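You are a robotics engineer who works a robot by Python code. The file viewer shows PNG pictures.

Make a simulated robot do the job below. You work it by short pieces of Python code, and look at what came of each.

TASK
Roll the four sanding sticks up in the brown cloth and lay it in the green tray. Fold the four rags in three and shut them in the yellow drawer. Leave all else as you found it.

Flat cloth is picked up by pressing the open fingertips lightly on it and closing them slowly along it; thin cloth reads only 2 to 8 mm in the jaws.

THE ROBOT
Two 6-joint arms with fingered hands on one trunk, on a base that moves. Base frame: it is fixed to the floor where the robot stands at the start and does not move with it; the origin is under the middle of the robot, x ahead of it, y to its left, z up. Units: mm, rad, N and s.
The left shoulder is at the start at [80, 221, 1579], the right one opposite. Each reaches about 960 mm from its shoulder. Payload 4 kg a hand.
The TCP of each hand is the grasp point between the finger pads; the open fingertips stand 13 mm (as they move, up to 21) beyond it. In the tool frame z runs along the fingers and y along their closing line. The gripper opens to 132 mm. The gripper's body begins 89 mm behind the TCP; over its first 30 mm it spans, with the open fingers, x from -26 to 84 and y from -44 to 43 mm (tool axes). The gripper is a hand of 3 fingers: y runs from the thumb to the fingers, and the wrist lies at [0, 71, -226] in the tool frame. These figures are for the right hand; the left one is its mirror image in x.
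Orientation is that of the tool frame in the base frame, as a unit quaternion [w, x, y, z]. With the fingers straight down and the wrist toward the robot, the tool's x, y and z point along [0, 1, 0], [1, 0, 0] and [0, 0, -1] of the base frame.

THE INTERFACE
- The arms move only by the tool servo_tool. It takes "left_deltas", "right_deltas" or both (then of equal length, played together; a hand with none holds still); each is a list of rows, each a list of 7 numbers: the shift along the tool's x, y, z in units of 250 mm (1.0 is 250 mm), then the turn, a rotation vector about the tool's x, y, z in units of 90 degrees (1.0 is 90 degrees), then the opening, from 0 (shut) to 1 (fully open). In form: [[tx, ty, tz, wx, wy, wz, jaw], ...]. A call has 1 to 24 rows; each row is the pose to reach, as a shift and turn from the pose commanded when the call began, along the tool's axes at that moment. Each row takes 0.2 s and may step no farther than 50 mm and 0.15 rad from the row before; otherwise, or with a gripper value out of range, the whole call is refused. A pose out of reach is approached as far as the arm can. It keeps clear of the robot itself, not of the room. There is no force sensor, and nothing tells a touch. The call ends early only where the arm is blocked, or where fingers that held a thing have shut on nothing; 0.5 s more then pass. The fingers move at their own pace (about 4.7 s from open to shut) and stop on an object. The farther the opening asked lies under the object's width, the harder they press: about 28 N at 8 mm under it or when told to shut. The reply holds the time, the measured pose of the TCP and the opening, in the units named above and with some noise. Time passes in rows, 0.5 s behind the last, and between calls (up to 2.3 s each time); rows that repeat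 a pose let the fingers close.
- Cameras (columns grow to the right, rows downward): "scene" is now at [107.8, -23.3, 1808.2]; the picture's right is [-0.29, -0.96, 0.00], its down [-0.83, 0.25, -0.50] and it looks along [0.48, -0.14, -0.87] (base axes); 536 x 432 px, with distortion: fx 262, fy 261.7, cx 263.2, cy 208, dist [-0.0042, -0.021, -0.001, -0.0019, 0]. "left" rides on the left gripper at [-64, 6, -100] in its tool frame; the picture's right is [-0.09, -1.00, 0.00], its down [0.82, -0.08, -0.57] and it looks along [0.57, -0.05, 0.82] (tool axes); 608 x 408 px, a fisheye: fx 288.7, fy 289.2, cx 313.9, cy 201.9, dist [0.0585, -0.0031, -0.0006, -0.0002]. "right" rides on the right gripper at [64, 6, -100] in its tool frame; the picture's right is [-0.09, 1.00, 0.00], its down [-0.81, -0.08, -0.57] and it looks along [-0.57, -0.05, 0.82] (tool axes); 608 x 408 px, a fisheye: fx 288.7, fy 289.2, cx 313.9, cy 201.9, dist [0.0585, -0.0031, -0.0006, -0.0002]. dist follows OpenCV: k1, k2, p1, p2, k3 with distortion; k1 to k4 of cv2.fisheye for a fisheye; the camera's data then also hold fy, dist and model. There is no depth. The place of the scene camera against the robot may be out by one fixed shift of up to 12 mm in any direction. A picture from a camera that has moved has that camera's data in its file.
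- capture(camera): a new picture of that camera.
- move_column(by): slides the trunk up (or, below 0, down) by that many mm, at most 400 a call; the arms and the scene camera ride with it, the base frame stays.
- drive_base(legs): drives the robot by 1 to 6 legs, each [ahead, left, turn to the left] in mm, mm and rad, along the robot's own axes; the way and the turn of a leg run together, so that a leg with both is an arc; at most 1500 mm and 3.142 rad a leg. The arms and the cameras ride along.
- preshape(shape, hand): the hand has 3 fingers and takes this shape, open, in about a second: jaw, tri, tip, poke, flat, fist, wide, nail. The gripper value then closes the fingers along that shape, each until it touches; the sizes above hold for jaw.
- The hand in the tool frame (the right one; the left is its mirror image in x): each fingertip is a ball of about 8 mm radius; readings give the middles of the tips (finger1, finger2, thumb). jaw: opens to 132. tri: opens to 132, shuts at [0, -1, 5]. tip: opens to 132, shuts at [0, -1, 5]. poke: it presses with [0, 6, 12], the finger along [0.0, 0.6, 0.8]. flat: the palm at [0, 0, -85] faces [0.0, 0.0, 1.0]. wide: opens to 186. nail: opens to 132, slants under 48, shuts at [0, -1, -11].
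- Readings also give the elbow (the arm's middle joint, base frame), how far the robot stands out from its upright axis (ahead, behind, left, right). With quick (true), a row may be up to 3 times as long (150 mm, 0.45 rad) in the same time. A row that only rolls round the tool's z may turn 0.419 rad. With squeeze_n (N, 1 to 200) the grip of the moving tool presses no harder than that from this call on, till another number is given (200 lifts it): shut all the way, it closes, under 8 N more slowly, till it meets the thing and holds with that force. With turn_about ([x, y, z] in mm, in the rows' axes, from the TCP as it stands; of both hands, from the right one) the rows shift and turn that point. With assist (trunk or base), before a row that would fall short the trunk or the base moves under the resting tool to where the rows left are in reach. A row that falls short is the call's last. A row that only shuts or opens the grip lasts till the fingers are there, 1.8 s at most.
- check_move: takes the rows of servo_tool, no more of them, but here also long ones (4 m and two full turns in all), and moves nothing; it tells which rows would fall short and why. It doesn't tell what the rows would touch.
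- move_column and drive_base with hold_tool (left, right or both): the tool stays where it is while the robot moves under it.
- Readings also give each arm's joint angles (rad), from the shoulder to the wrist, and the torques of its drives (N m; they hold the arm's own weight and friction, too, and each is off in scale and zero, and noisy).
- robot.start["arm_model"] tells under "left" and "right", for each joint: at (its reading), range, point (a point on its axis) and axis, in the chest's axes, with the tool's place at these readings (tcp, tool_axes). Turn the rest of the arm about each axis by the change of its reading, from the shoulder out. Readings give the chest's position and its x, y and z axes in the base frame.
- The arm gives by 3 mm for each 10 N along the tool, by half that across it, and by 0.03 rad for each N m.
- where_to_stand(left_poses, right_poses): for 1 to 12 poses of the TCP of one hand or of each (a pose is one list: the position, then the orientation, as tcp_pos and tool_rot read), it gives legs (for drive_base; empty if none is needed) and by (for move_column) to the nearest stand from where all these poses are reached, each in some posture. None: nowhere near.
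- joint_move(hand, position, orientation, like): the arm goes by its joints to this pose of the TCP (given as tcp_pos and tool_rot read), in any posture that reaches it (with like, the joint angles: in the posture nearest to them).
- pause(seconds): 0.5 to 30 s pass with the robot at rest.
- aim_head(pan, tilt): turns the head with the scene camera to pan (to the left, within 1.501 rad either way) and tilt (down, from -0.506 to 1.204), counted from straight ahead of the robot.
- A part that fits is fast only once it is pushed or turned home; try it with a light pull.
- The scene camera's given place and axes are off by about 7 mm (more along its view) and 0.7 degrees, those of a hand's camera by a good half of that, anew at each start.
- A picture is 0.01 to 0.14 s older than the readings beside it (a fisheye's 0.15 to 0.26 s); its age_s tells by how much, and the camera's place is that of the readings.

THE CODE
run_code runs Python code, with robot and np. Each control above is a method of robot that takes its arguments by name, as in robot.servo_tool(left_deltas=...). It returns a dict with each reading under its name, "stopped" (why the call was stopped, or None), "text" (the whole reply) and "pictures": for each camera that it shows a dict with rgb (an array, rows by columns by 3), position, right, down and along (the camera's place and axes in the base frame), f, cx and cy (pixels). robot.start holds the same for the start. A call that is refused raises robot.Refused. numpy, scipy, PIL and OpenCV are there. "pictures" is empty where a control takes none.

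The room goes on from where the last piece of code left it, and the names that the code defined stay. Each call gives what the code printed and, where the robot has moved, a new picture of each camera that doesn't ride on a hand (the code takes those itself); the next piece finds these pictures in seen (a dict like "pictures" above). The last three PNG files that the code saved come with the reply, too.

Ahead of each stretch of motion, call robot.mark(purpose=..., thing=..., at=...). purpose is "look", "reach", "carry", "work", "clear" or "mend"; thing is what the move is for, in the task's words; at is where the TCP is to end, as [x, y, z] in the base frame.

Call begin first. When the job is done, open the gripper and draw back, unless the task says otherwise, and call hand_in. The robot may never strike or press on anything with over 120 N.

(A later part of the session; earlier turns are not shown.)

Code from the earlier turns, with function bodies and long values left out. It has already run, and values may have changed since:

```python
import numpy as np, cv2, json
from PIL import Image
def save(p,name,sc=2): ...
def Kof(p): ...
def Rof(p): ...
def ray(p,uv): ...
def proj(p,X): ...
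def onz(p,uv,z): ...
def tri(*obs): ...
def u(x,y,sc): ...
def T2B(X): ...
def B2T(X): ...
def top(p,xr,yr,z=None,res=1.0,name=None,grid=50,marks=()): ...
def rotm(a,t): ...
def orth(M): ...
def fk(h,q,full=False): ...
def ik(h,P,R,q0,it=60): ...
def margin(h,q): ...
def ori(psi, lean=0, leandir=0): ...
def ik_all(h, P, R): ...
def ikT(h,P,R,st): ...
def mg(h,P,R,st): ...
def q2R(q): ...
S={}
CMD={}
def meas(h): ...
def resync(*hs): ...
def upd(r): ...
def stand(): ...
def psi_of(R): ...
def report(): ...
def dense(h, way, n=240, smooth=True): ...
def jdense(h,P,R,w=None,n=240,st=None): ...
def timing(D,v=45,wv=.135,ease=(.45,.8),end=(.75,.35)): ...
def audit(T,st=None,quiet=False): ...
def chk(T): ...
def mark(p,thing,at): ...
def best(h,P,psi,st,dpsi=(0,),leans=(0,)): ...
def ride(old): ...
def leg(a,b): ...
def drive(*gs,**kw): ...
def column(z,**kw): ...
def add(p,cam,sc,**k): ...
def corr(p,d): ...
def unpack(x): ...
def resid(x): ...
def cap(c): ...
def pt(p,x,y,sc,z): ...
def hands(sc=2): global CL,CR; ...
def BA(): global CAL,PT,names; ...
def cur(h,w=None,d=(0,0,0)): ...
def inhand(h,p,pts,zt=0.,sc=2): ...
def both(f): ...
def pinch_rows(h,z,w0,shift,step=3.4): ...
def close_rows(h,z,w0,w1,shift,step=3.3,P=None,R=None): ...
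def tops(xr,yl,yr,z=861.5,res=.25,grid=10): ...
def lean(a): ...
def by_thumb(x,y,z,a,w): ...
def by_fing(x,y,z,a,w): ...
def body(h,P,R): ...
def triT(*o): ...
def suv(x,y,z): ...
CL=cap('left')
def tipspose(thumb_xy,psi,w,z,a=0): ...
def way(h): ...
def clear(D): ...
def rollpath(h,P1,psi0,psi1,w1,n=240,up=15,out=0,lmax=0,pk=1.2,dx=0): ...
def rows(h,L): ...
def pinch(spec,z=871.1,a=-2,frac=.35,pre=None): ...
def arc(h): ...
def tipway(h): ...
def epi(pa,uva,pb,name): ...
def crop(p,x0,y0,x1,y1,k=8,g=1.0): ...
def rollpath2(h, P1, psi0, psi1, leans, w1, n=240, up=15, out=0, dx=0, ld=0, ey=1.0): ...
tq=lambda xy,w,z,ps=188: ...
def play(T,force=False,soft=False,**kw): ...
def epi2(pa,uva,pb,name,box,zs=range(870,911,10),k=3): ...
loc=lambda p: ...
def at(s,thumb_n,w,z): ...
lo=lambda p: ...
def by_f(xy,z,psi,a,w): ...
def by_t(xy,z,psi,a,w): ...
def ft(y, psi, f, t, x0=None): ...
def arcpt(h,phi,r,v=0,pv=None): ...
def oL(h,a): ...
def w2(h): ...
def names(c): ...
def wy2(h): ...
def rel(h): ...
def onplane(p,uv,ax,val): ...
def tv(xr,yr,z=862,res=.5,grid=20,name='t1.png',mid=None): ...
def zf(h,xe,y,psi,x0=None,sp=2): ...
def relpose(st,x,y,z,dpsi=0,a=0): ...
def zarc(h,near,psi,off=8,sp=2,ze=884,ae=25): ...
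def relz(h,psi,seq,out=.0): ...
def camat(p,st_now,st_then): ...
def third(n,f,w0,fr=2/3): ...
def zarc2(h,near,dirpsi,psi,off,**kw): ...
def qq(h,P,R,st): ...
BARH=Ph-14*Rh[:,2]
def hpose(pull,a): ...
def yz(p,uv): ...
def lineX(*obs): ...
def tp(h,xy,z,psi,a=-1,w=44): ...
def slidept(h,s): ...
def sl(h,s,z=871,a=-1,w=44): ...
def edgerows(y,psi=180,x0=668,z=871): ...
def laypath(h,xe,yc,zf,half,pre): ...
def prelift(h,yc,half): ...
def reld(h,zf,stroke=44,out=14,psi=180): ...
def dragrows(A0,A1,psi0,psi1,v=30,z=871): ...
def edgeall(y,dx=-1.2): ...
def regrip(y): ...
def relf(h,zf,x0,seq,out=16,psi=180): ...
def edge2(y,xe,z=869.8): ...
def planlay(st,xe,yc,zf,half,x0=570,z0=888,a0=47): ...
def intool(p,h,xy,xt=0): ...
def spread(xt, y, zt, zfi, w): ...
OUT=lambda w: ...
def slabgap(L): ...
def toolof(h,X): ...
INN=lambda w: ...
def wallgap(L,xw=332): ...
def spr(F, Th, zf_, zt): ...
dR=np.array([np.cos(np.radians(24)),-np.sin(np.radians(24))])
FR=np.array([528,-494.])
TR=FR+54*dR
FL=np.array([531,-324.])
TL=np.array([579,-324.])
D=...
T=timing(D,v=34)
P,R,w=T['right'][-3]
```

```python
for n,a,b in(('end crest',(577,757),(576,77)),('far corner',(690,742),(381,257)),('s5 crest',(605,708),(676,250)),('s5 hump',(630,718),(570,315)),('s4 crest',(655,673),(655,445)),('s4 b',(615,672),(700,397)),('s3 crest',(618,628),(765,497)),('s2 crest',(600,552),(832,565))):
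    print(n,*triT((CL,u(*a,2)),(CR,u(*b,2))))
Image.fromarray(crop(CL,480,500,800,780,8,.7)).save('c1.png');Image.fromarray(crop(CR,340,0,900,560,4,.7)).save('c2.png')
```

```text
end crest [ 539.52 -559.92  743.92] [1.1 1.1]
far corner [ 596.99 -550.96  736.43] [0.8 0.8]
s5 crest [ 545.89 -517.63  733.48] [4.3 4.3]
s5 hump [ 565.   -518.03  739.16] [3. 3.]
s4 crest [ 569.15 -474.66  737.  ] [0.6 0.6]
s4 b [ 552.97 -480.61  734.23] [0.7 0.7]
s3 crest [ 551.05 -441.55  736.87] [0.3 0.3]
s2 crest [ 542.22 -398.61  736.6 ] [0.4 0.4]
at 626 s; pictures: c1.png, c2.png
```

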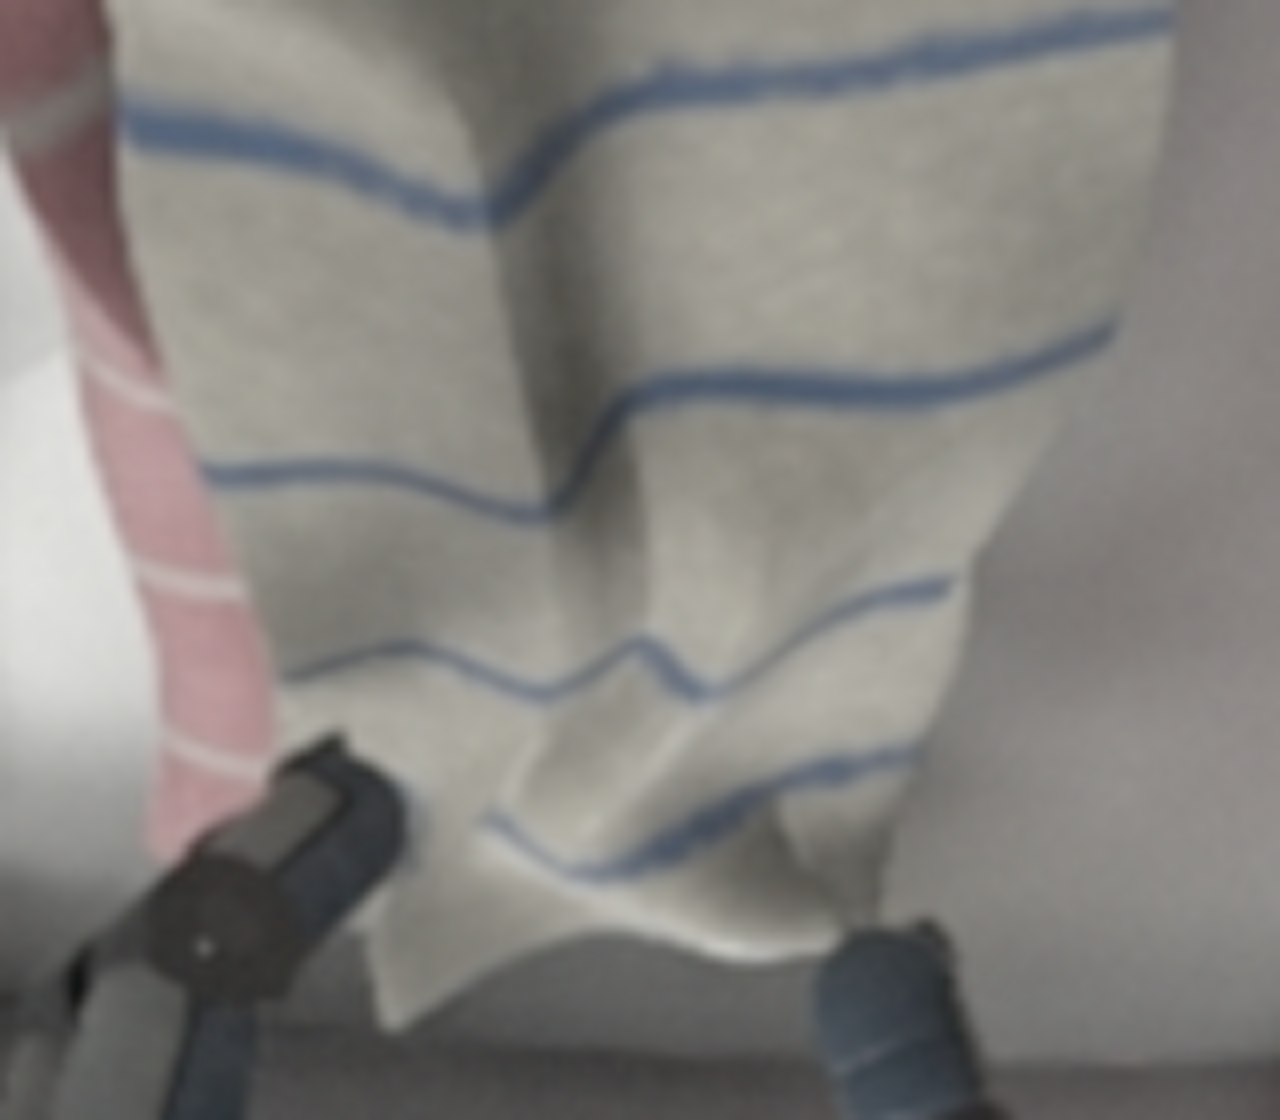

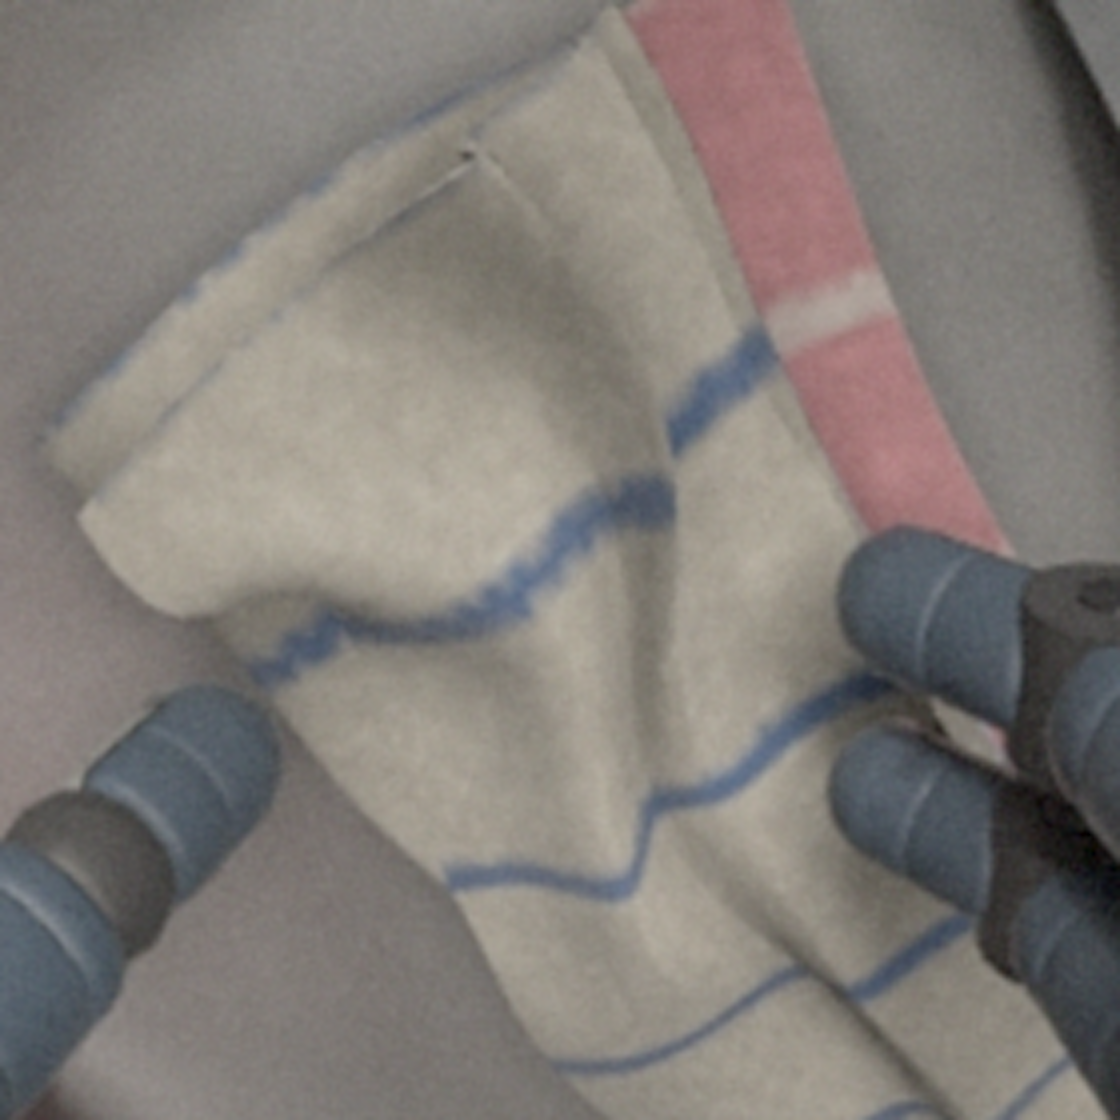

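```python
st=(0,0,0,1342)
for yo in(40,60,88):
  for a in(45,55,65):
    print(yo,a,[round(mg('left',np.array([x,yo,800]),ori(180,a,0),st),2) for x in(170,200,240,280,330,400,500,560,620,680)])
print(BARH, S['stands out'])
SC=cap('scene');save(SC,'s.png',2)
```

```text
40 45 [np.float64(-0.27), np.float64(-0.14), np.float64(0.05), np.float64(0.26), np.float64(0.53), np.float64(0.68), np.float64(0.81), np.float64(0.92), np.float64(1.05), np.float64(0.87)]
40 55 [np.float64(-0.33), np.float64(-0.21), np.float64(-0.03), np.float64(0.18), np.float64(0.45), np.float64(0.73), np.float64(0.89), np.float64(0.93), np.float64(0.85), np.float64(0.74)]
40 65 [np.float64(-0.36), np.float64(-0.25), np.float64(-0.07), np.float64(0.13), np.float64(0.4), np.float64(0.75), np.float64(0.7), np.float64(0.6), np.float64(0.51), np.float64(0.4)]
60 45 [np.float64(-0.32), np.float64(-0.19), np.float64(0.02), np.float64(0.26), np.float64(0.56), np.float64(0.65), np.float64(0.78), np.float64(0.89), np.float64(1.04), np.float64(0.9)]
60 55 [np.float64(-0.39), np.float64(-0.26), np.float64(-0.07), np.float64(0.16), np.float64(0.47), np.float64(0.69), np.float64(0.85), np.float64(0.89), np.float64(0.81), np.float64(0.7)]
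60 65 [np.float64(-0.42), np.float64(-0.3), np.float64(-0.12), np.float64(0.11), np.float64(0.42), np.float64(0.72), np.float64(0.65), np.float64(0.55), np.float64(0.46), np.float64(0.36)]
88 45 [np.float64(-0.42), np.float64(-0.27), np.float64(-0.03), np.float64(0.25), np.float64(0.53), np.float64(0.62), np.float64(0.75), np.float64(0.86), np.float64(1.0), np.float64(0.94)]
88 55 [np.float64(-0.48), np.float64(-0.35), np.float64(-0.14), np.float64(0.14), np.float64(0.5), np.float64(0.63), np.float64(0.81), np.float64(0.82), np.float64(0.74), np.float64(0.63)]
88 65 [np.float64(-0.51), np.float64(-0.39), np.float64(-0.19), np.float64(0.07), np.float64(0.44), np.float64(0.66), np.float64(0.57), np.float64(0.47), np.float64(0.37), np.float64(0.28)]
[ 588.09 -412.    749.35] [510.0, 290.0, 310.0, 320.0]
at 626 s; pictures: s.png
```

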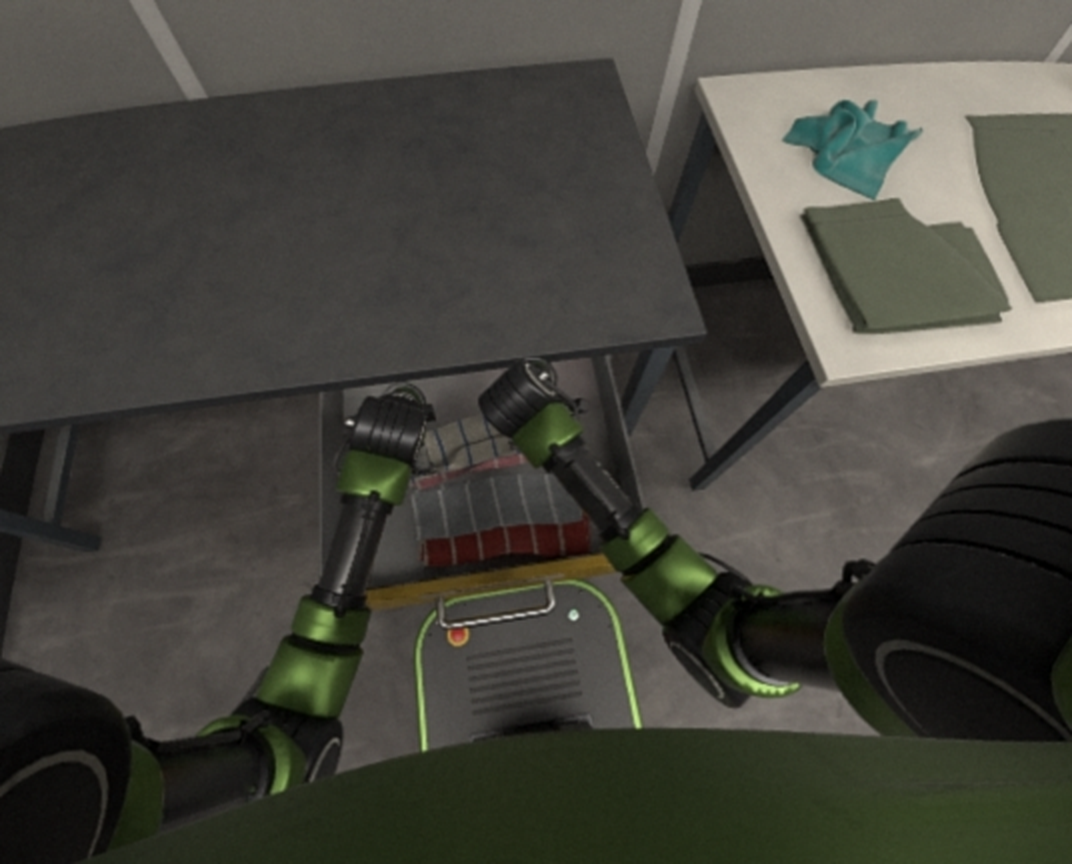

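```python
st=stand()
D={'left':dense('left',[((522,-328,795),ori(180,12,0),34),((490,-350,842),ori(180,34,0),14),((st[0]+328,st[1]+60,866),ori(180,52,0),0)]),
   'right':dense('right',[((528,-514,802),ori(164,12,0),62),((494,-524,870),ori(174,32,0),80),((st[0]+345,st[1]-110,930),ori(180,45,0),100)])}
T=timing(D,v=42);print(len(T['left']),audit(T),slabgap(T['left']),slabgap(T['right']),wallgap(T['left']),wallgap(T['right']))
assert min(slabgap(T['left']).min(),slabgap(T['right']).min(),wallgap(T['left']).min(),wallgap(T['right']).min())>10
mark('clear','white rag',T['left'][-1][0])
play(T,soft=True);hands()
Image.fromarray(np.hstack([top(CL,(320,640),(-640,-220),z=724,res=.6,grid=20),top(CR,(320,640),(-640,-220),z=724,res=.6,grid=20)])).save('t1.png')
report()
```

```text
left 9 rows; margin 0.33 at 0 [-0.41 -0.26  1.99 -0.31 -1.07 -2.67] max joint step 0.25 elbow min 1.99
right 9 rows; margin 0.15 at 8 [-1.08 -0.72  2.41 -1.41 -1.09 -1.75] max joint step 0.16 elbow min 1.89
9 True [ 26.  39.  60.  84. 109. 136. 163. 184. 194.] [ 17.  25.  42.  66.  94. 125. 162. 193. 208.] [132. 119. 105.  94.  85.  74.  63.  53.  48.] [147. 129. 110.  96.  86.  79.  79.  84.  88.]
left: P [ 450.9 -371.2  866.2] psi -180 z [ 0.79 -0.   -0.62] w 0.0 | err [-0.6  0.7  0.2] rot [-4. -0.  2.] q [-1.4  -0.59  2.1  -1.62 -1.41 -1.5 ] tq [ 0.47 -1.77  7.14 -0.78 -0.02 -0.07]
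right: P [ 468.8 -540.8  930. ] psi 180 z [ 0.71 -0.   -0.71] w 99.3 | err [ 0.3  1.1 -0. ] rot [ 0. -0. -3.] q [-1.1  -0.72  2.41 -1.41 -1.12 -1.75] tq [-0.11 -4.17  9.85 -1.13  0.17 -0.09]
t 627.9 stand [ 122.37 -432.21   -0.   1341.9 ] stopped None
at 628 s; pictures: scene, l.png, r.png, t1.png
```

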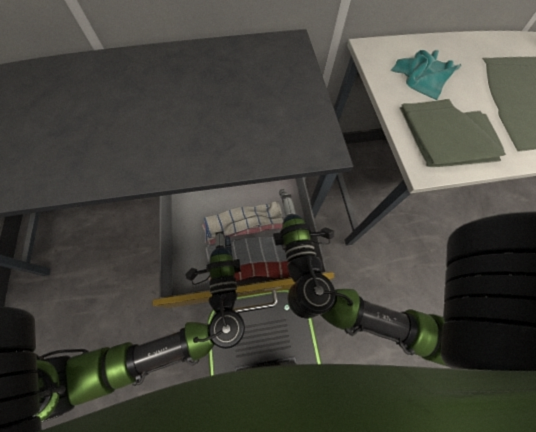

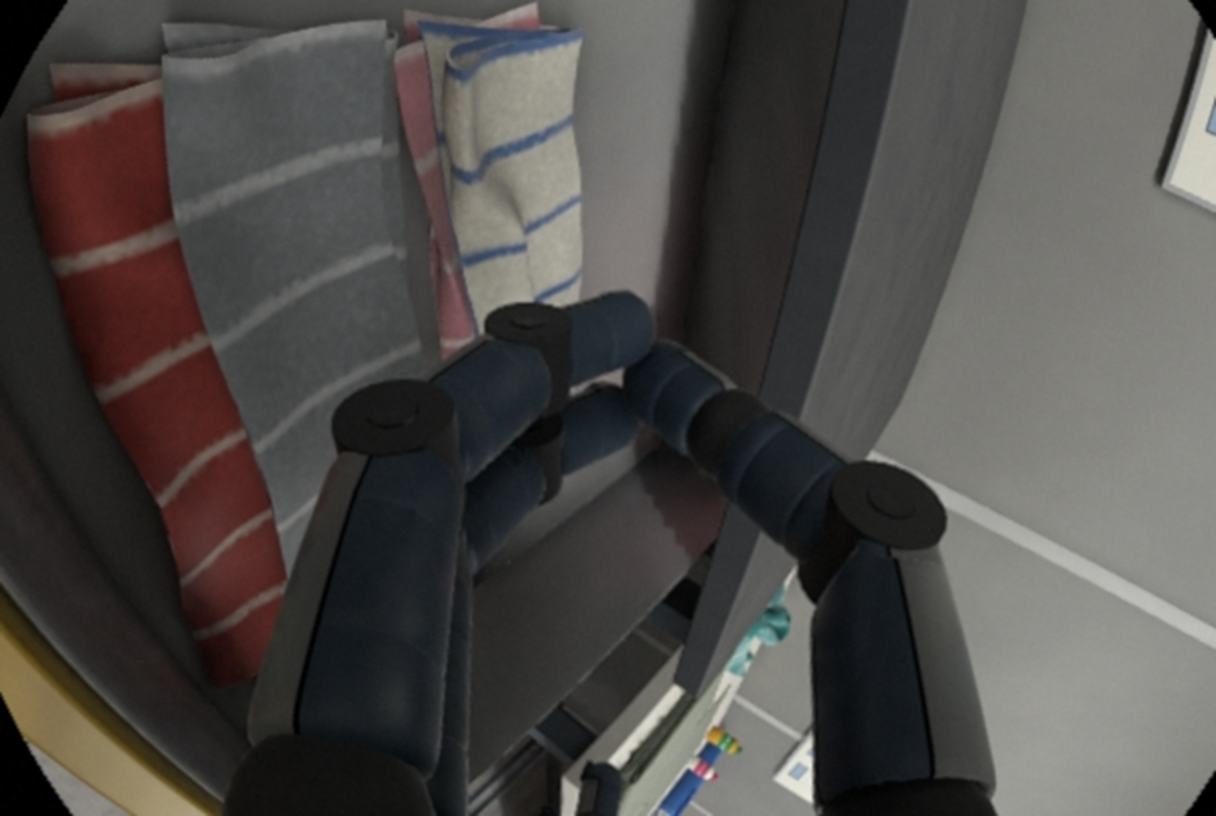

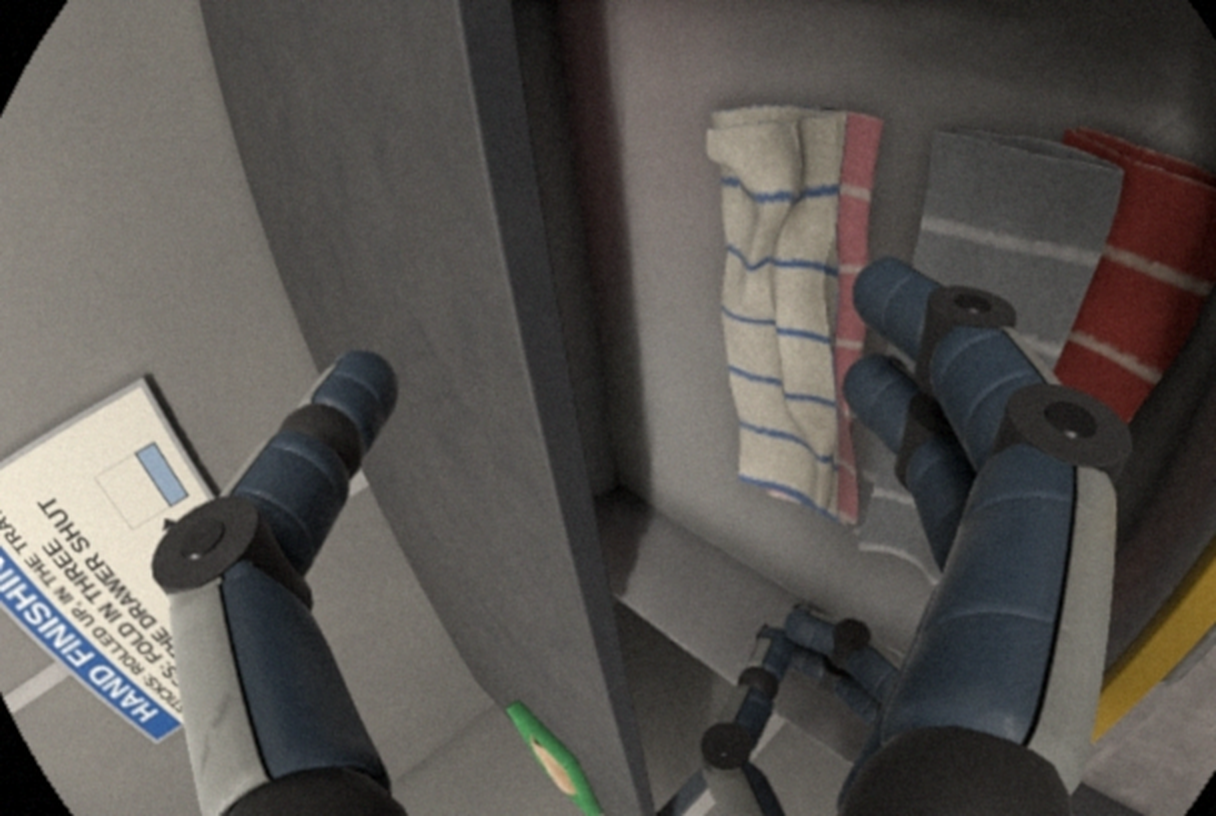

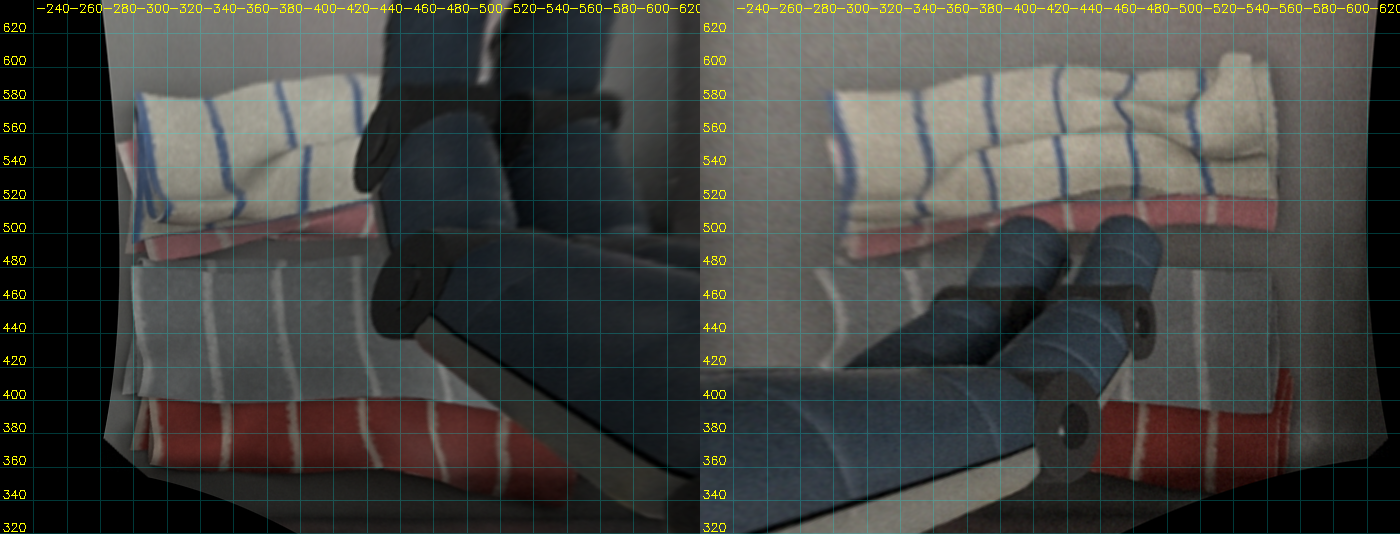

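```python
mark('reach','yellow drawer',(280,-411,866))
drive((-48,-472,0,1342));hands()
```

```text
left: P [ 280.8 -409.8  866.5] psi -180 z [ 0.79  0.   -0.62] w 0.0 | err [0. 0. 0.] rot [0. 0. 0.] q [-1.4  -0.59  2.1  -1.61 -1.41 -1.5 ] tq [ 0.43 -2.04  6.9  -0.87 -0.04  0.  ]
right: P [ 298.6 -579.5  930.8] psi 180 z [ 0.71  0.   -0.71] w 99.3 | err [0. 0. 0.] rot [0. 0. 0.] q [-1.1  -0.72  2.42 -1.41 -1.12 -1.75] tq [ 0.29 -3.36  9.67 -1.13  0.23 -0.02]
t 629.9 stand [ -48.18 -472.12    0.   1341.9 ] stopped None
at 630 s; pictures: scene, l.png, r.png
```

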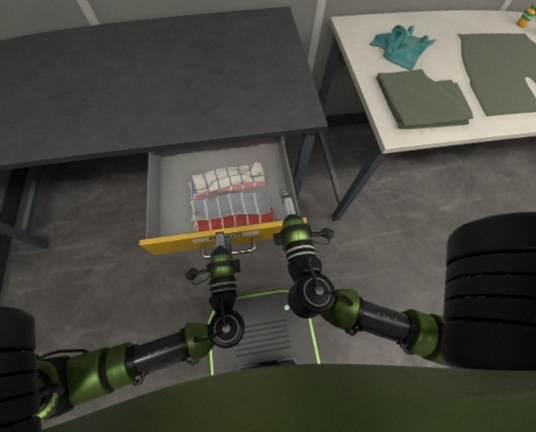

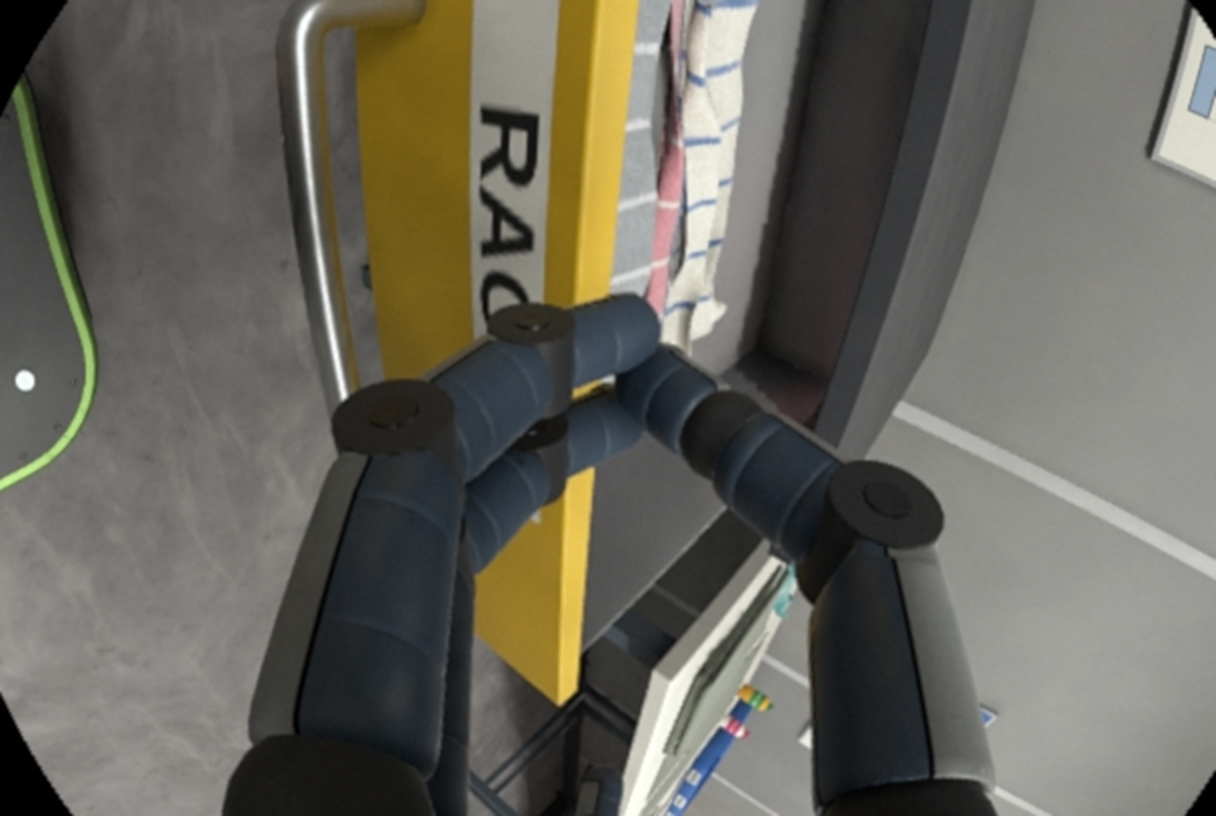

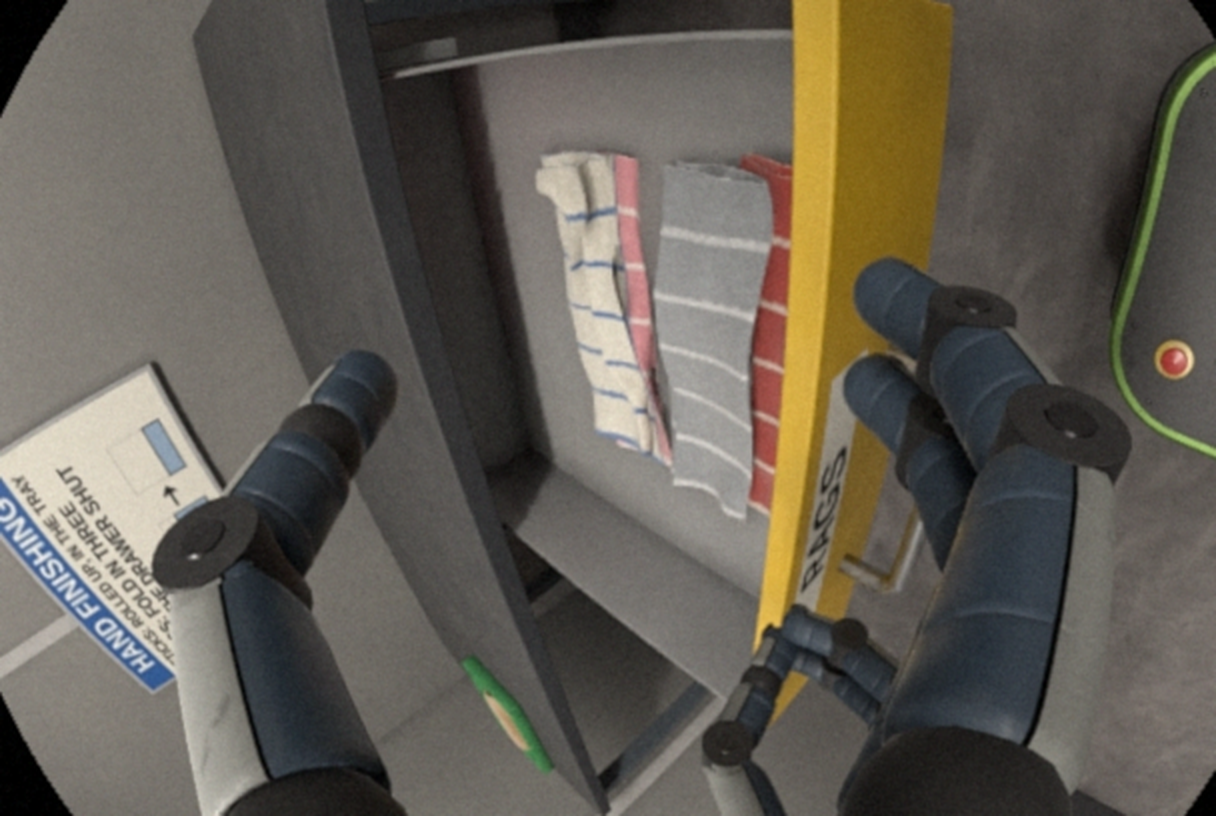

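```python
y=CMD['left'][0][1];Rr=ori(180,52,0)
way=[((283,y,825),Rr,6),((290,y,803),Rr,6),((310,y,798),Rr,6),((590,y,798),Rr,6),((612,y,798),Rr,6)]
Dd=dense('left',way,n=480);X=Dd[0][:-1,0]
v=np.interp(X,[280,285,291,300,340,540,590,604,612],[32,26,14,13,32,32,13,6,4])
T=timing({'left':Dd},v=v,ease=(.5,.85),end=(1,.8));print(len(T['left']),audit(T),[int(P[0]) for P,R,w in T['left']],slabgap(T['left']))
mark('work','yellow drawer',(612,y,798))
play(T);report();hands()
```

```text
left 18 rows; margin 0.49 at 0 [-1.38 -0.58  2.05 -1.62 -1.38 -1.46] max joint step 0.13 elbow min 1.35
18 True [281, 282, 289, 301, 318, 345, 376, 408, 439, 470, 501, 533, 561, 580, 594, 602, 608, 612] [354. 348. 339. 327. 310. 283. 252. 221. 189. 158. 127.  96.  68.  49.  35.  27.  22.  19.]
left: P [ 612.3 -409.6  798.1] psi 180 z [ 0.79 -0.   -0.61] w 6.5 | err [0.3 0.1 0.1] rot [-0. -1. -4.] q [-0.42  0.06  1.36 -1.98 -0.45 -1.13] tq [ 1.74 12.72  7.63 -0.46 -0.61 -0.01]
right: P [ 299.5 -579.7  930.3] psi 180 z [ 0.71  0.   -0.71] w 99.3 | err [ 0.9 -0.3 -0.5] rot [0. 0. 0.] q [-1.1  -0.72  2.42 -1.41 -1.12 -1.75] tq [ 0.16 -3.42 10.24 -1.11  0.17 -0.01]
t 634.0 stand [ -47.12 -472.44    0.   1341.9 ] stopped None
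at 634 s; pictures: scene, l.png, r.png
```

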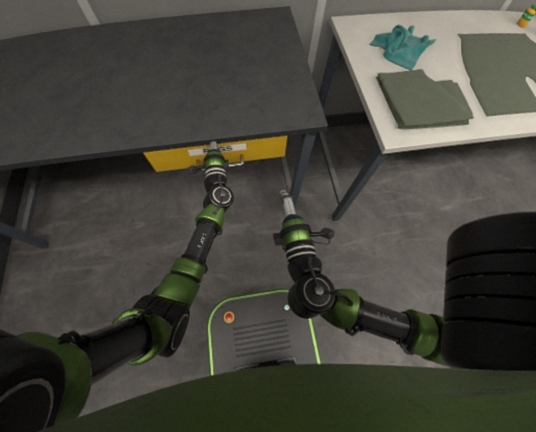

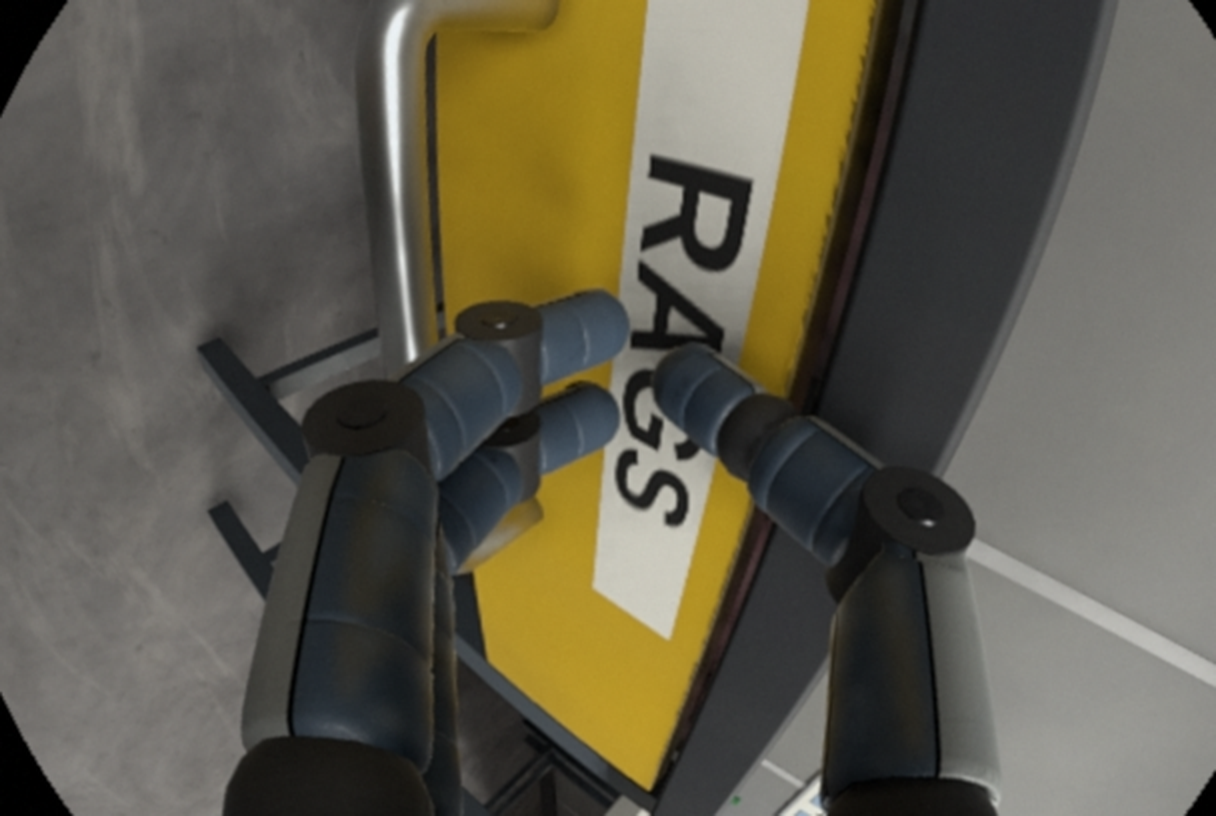

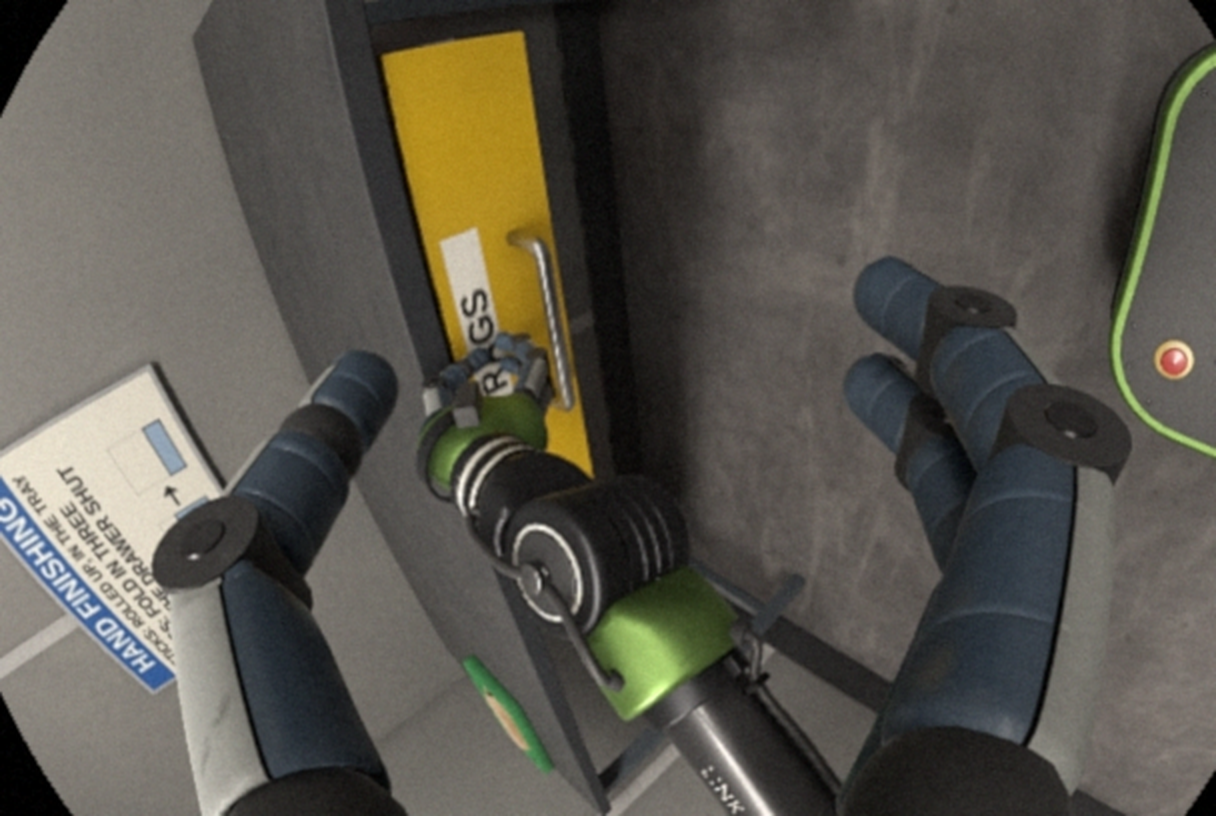

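```python
for n,a,b in(('label bot',(594,587),(476,228)),('label top',(670,639),(440,241)),('face top right',(652,790),(383,56)),('face bot right',(488,660),(523,32))):
    print(n,*triT((CL,u(*a,2)),(CR,u(*b,2))))
P,R=meas('left');print([(P+R@np.array(t)).round(1) for t in S['left_fingertips']],S['left_joint torques'])
```

```text
label bot [ 629.14 -515.34  778.29] [0.4 0.4]
label top [ 629.35 -515.98  811.8 ] [0. 0.]
face top right [ 628.72 -659.09  824.58] [0.6 0.6]
face bot right [ 628.86 -659.37  703.73] [0.8 0.8]
[array([ 610.2, -397.8,  786.9]), array([ 609.4, -421.5,  786.7]), array([ 622.7, -410.5,  804.9])] [1.74, 12.72, 0.29, 7.63, -0.46, -0.61, -0.01]
at 634 s; pictures: none, as the robot has not moved
```

```python
mark('work','yellow drawer',(615,y,798))
play({'left':[(np.array([613.8,y,798]),Rr,6),(np.array([615,y,798]),Rr,6)]});report();hands()
print(S['left_joint torques'],S['left_fingertips'])
Image.fromarray(np.hstack([crop(CL,560,540,760,816,4),crop(CR,380,20,580,296,4)])).save('c.png')
```

```text
left: P [ 613.8 -409.6  798.8] psi 180 z [ 0.79 -0.   -0.61] w 4.2 | err [-1.2  0.2  0.8] rot [-0. -5. -4.] q [-0.41  0.06  1.36 -1.99 -0.45 -1.12] tq [ 2.27 14.03  7.93 -0.28 -0.39 -0.05]
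right: P [ 299.  -579.7  930.5] psi 180 z [ 0.71  0.   -0.71] w 99.3 | err [ 0.4 -0.3 -0.3] rot [0. 0. 0.] q [-1.1  -0.72  2.42 -1.41 -1.12 -1.75] tq [-0.26 -3.5   9.92 -1.13  0.24 -0.02]
t 635.0 stand [ -47.82 -472.4     0.   1341.9 ] stopped None
[2.27, 14.03, 0.46, 7.93, -0.28, -0.39, -0.05] [[-11.8, 10.2, 5.2], [11.9, 10.8, 4.7], [-0.2, -9.4, 4.7]]
at 635 s; pictures: scene, l.png, r.png, c.png
```

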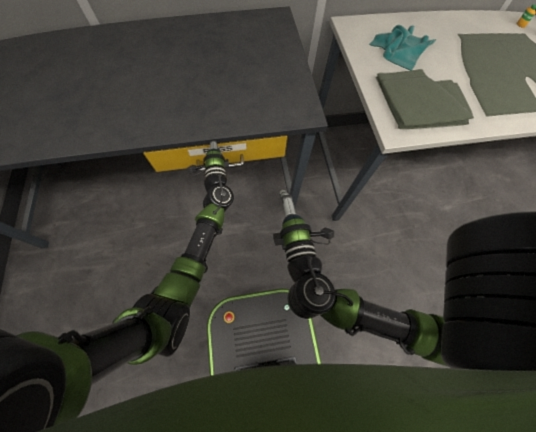

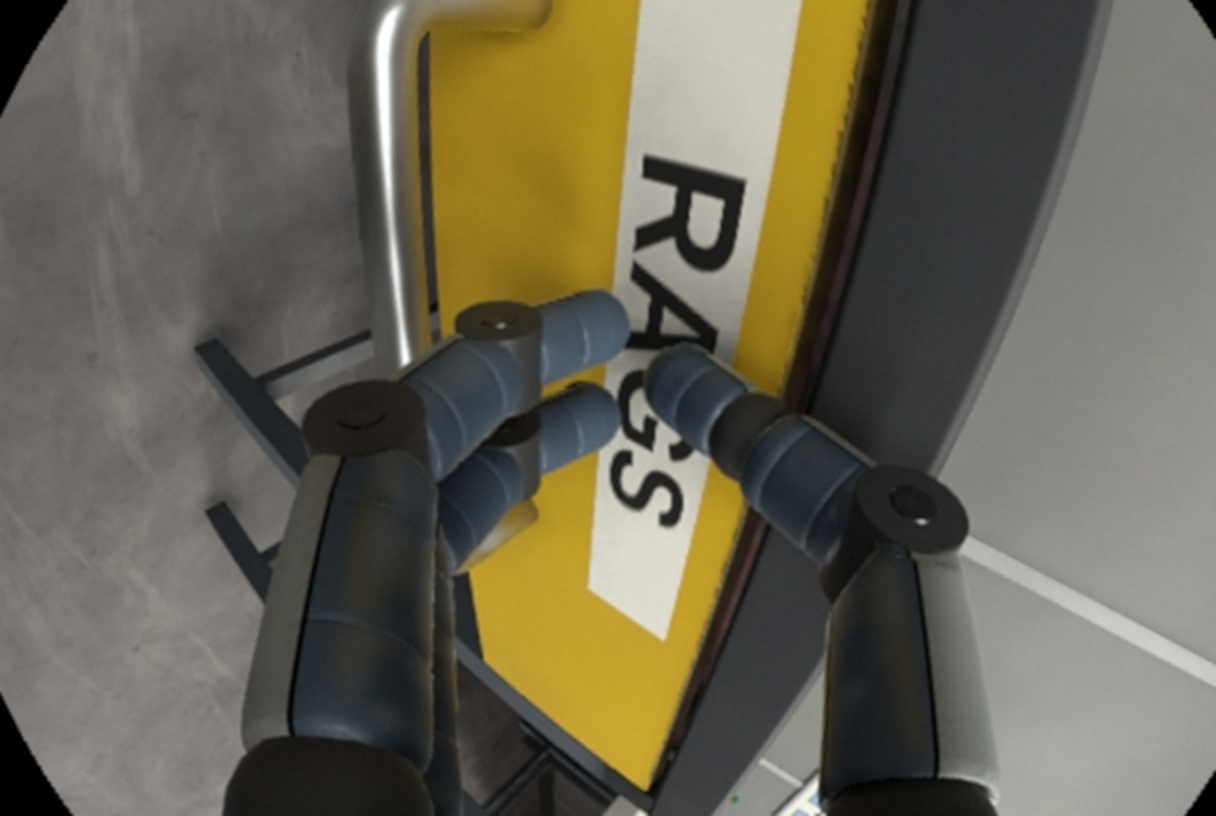

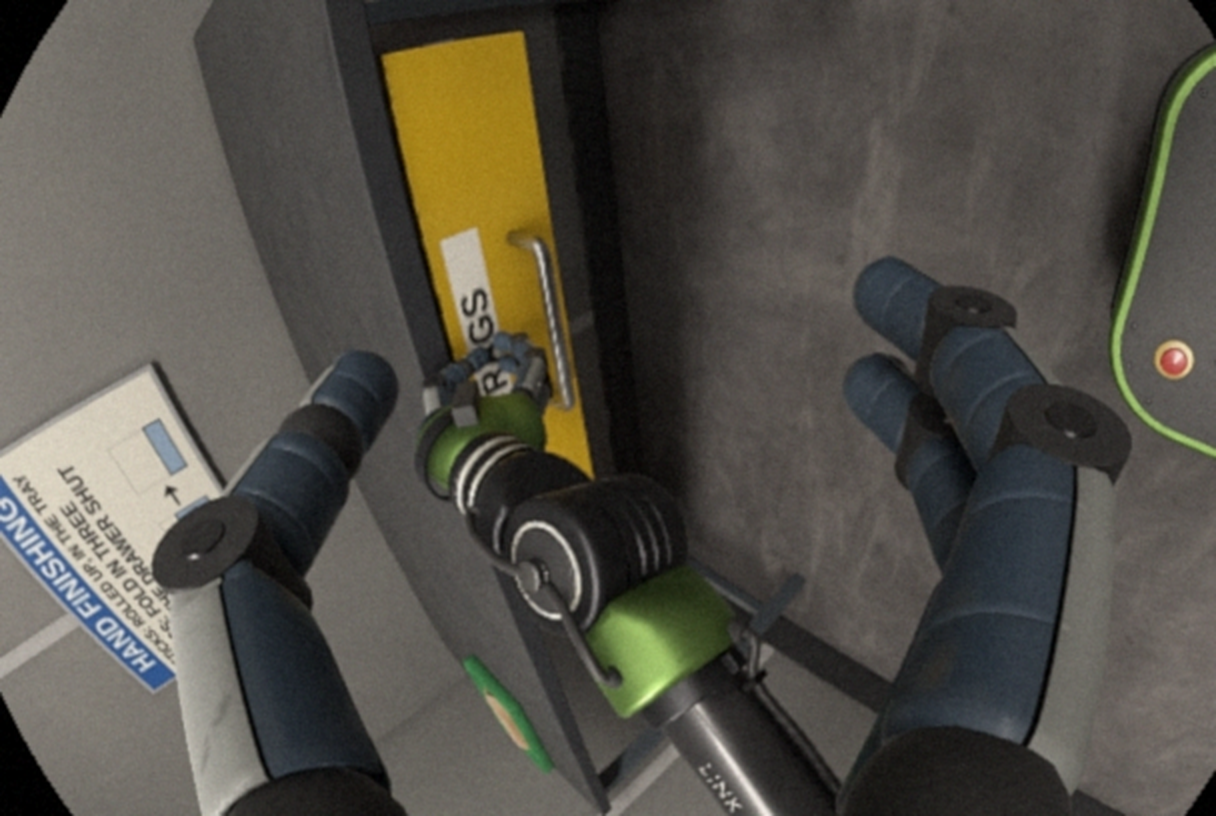

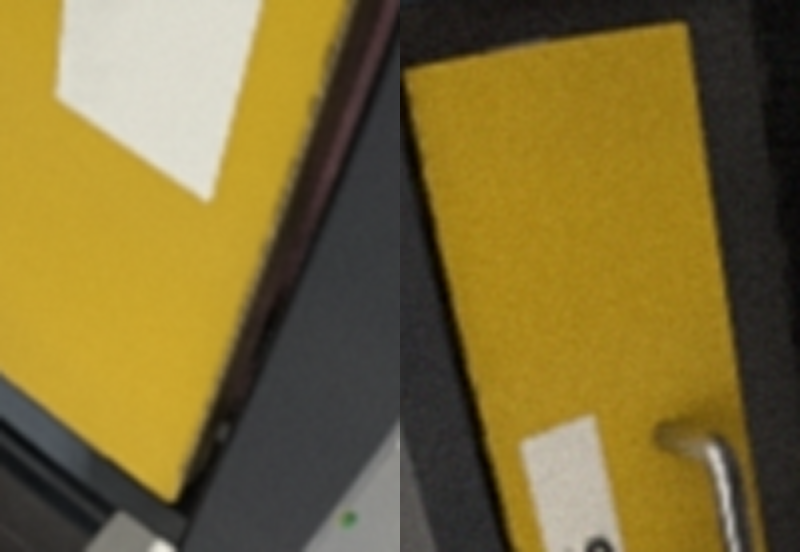

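```python
st=stand()
way=[((596,y,803),Rr,6),((540,y+8,835),ori(180,51,0),30),((430,y+28,895),ori(180,48,0),70),((st[0]+365,st[1]+110,925),ori(180,45,0),100)]
T=timing({'left':dense('left',way)},v=36,ease=(.3,.6,.9));print(len(T['left']),audit(T),slabgap(T['left']))
mark('clear','yellow drawer',way[-1][0])
play(T);report();hands()
SC=cap('scene')
Image.fromarray(crop(CR,420,620,620,816,10,.8)).save('c.png')
```

```text
left 12 rows; margin 0.18 at 11 [-0.96 -0.68  2.38 -1.37 -0.98 -1.79] max joint step 0.15 elbow min 1.38
12 True [ 26.  45.  74. 106. 138. 169. 200. 231. 261. 291. 313. 323.]
left: P [ 318.  -361.9  924.8] psi -180 z [ 0.71 -0.   -0.7 ] w 101.7 | err [ 0.8  0.5 -0.2] rot [-5. -3.  2.] q [-0.98 -0.69  2.39 -1.39 -1.   -1.77] tq [ 0.03 -3.38  8.03 -0.59  0.21 -0.05]
right: P [ 299.6 -579.1  930.4] psi 180 z [ 0.71  0.   -0.71] w 99.3 | err [ 1.   0.3 -0.4] rot [0. 0. 0.] q [-1.1  -0.72  2.42 -1.41 -1.12 -1.75] tq [ 0.15 -2.71  9.93 -1.1   0.18 -0.04]
t 638.0 stand [ -46.96 -471.65    0.   1341.9 ] stopped None
at 638 s; pictures: scene, l.png, r.png, c.png
```

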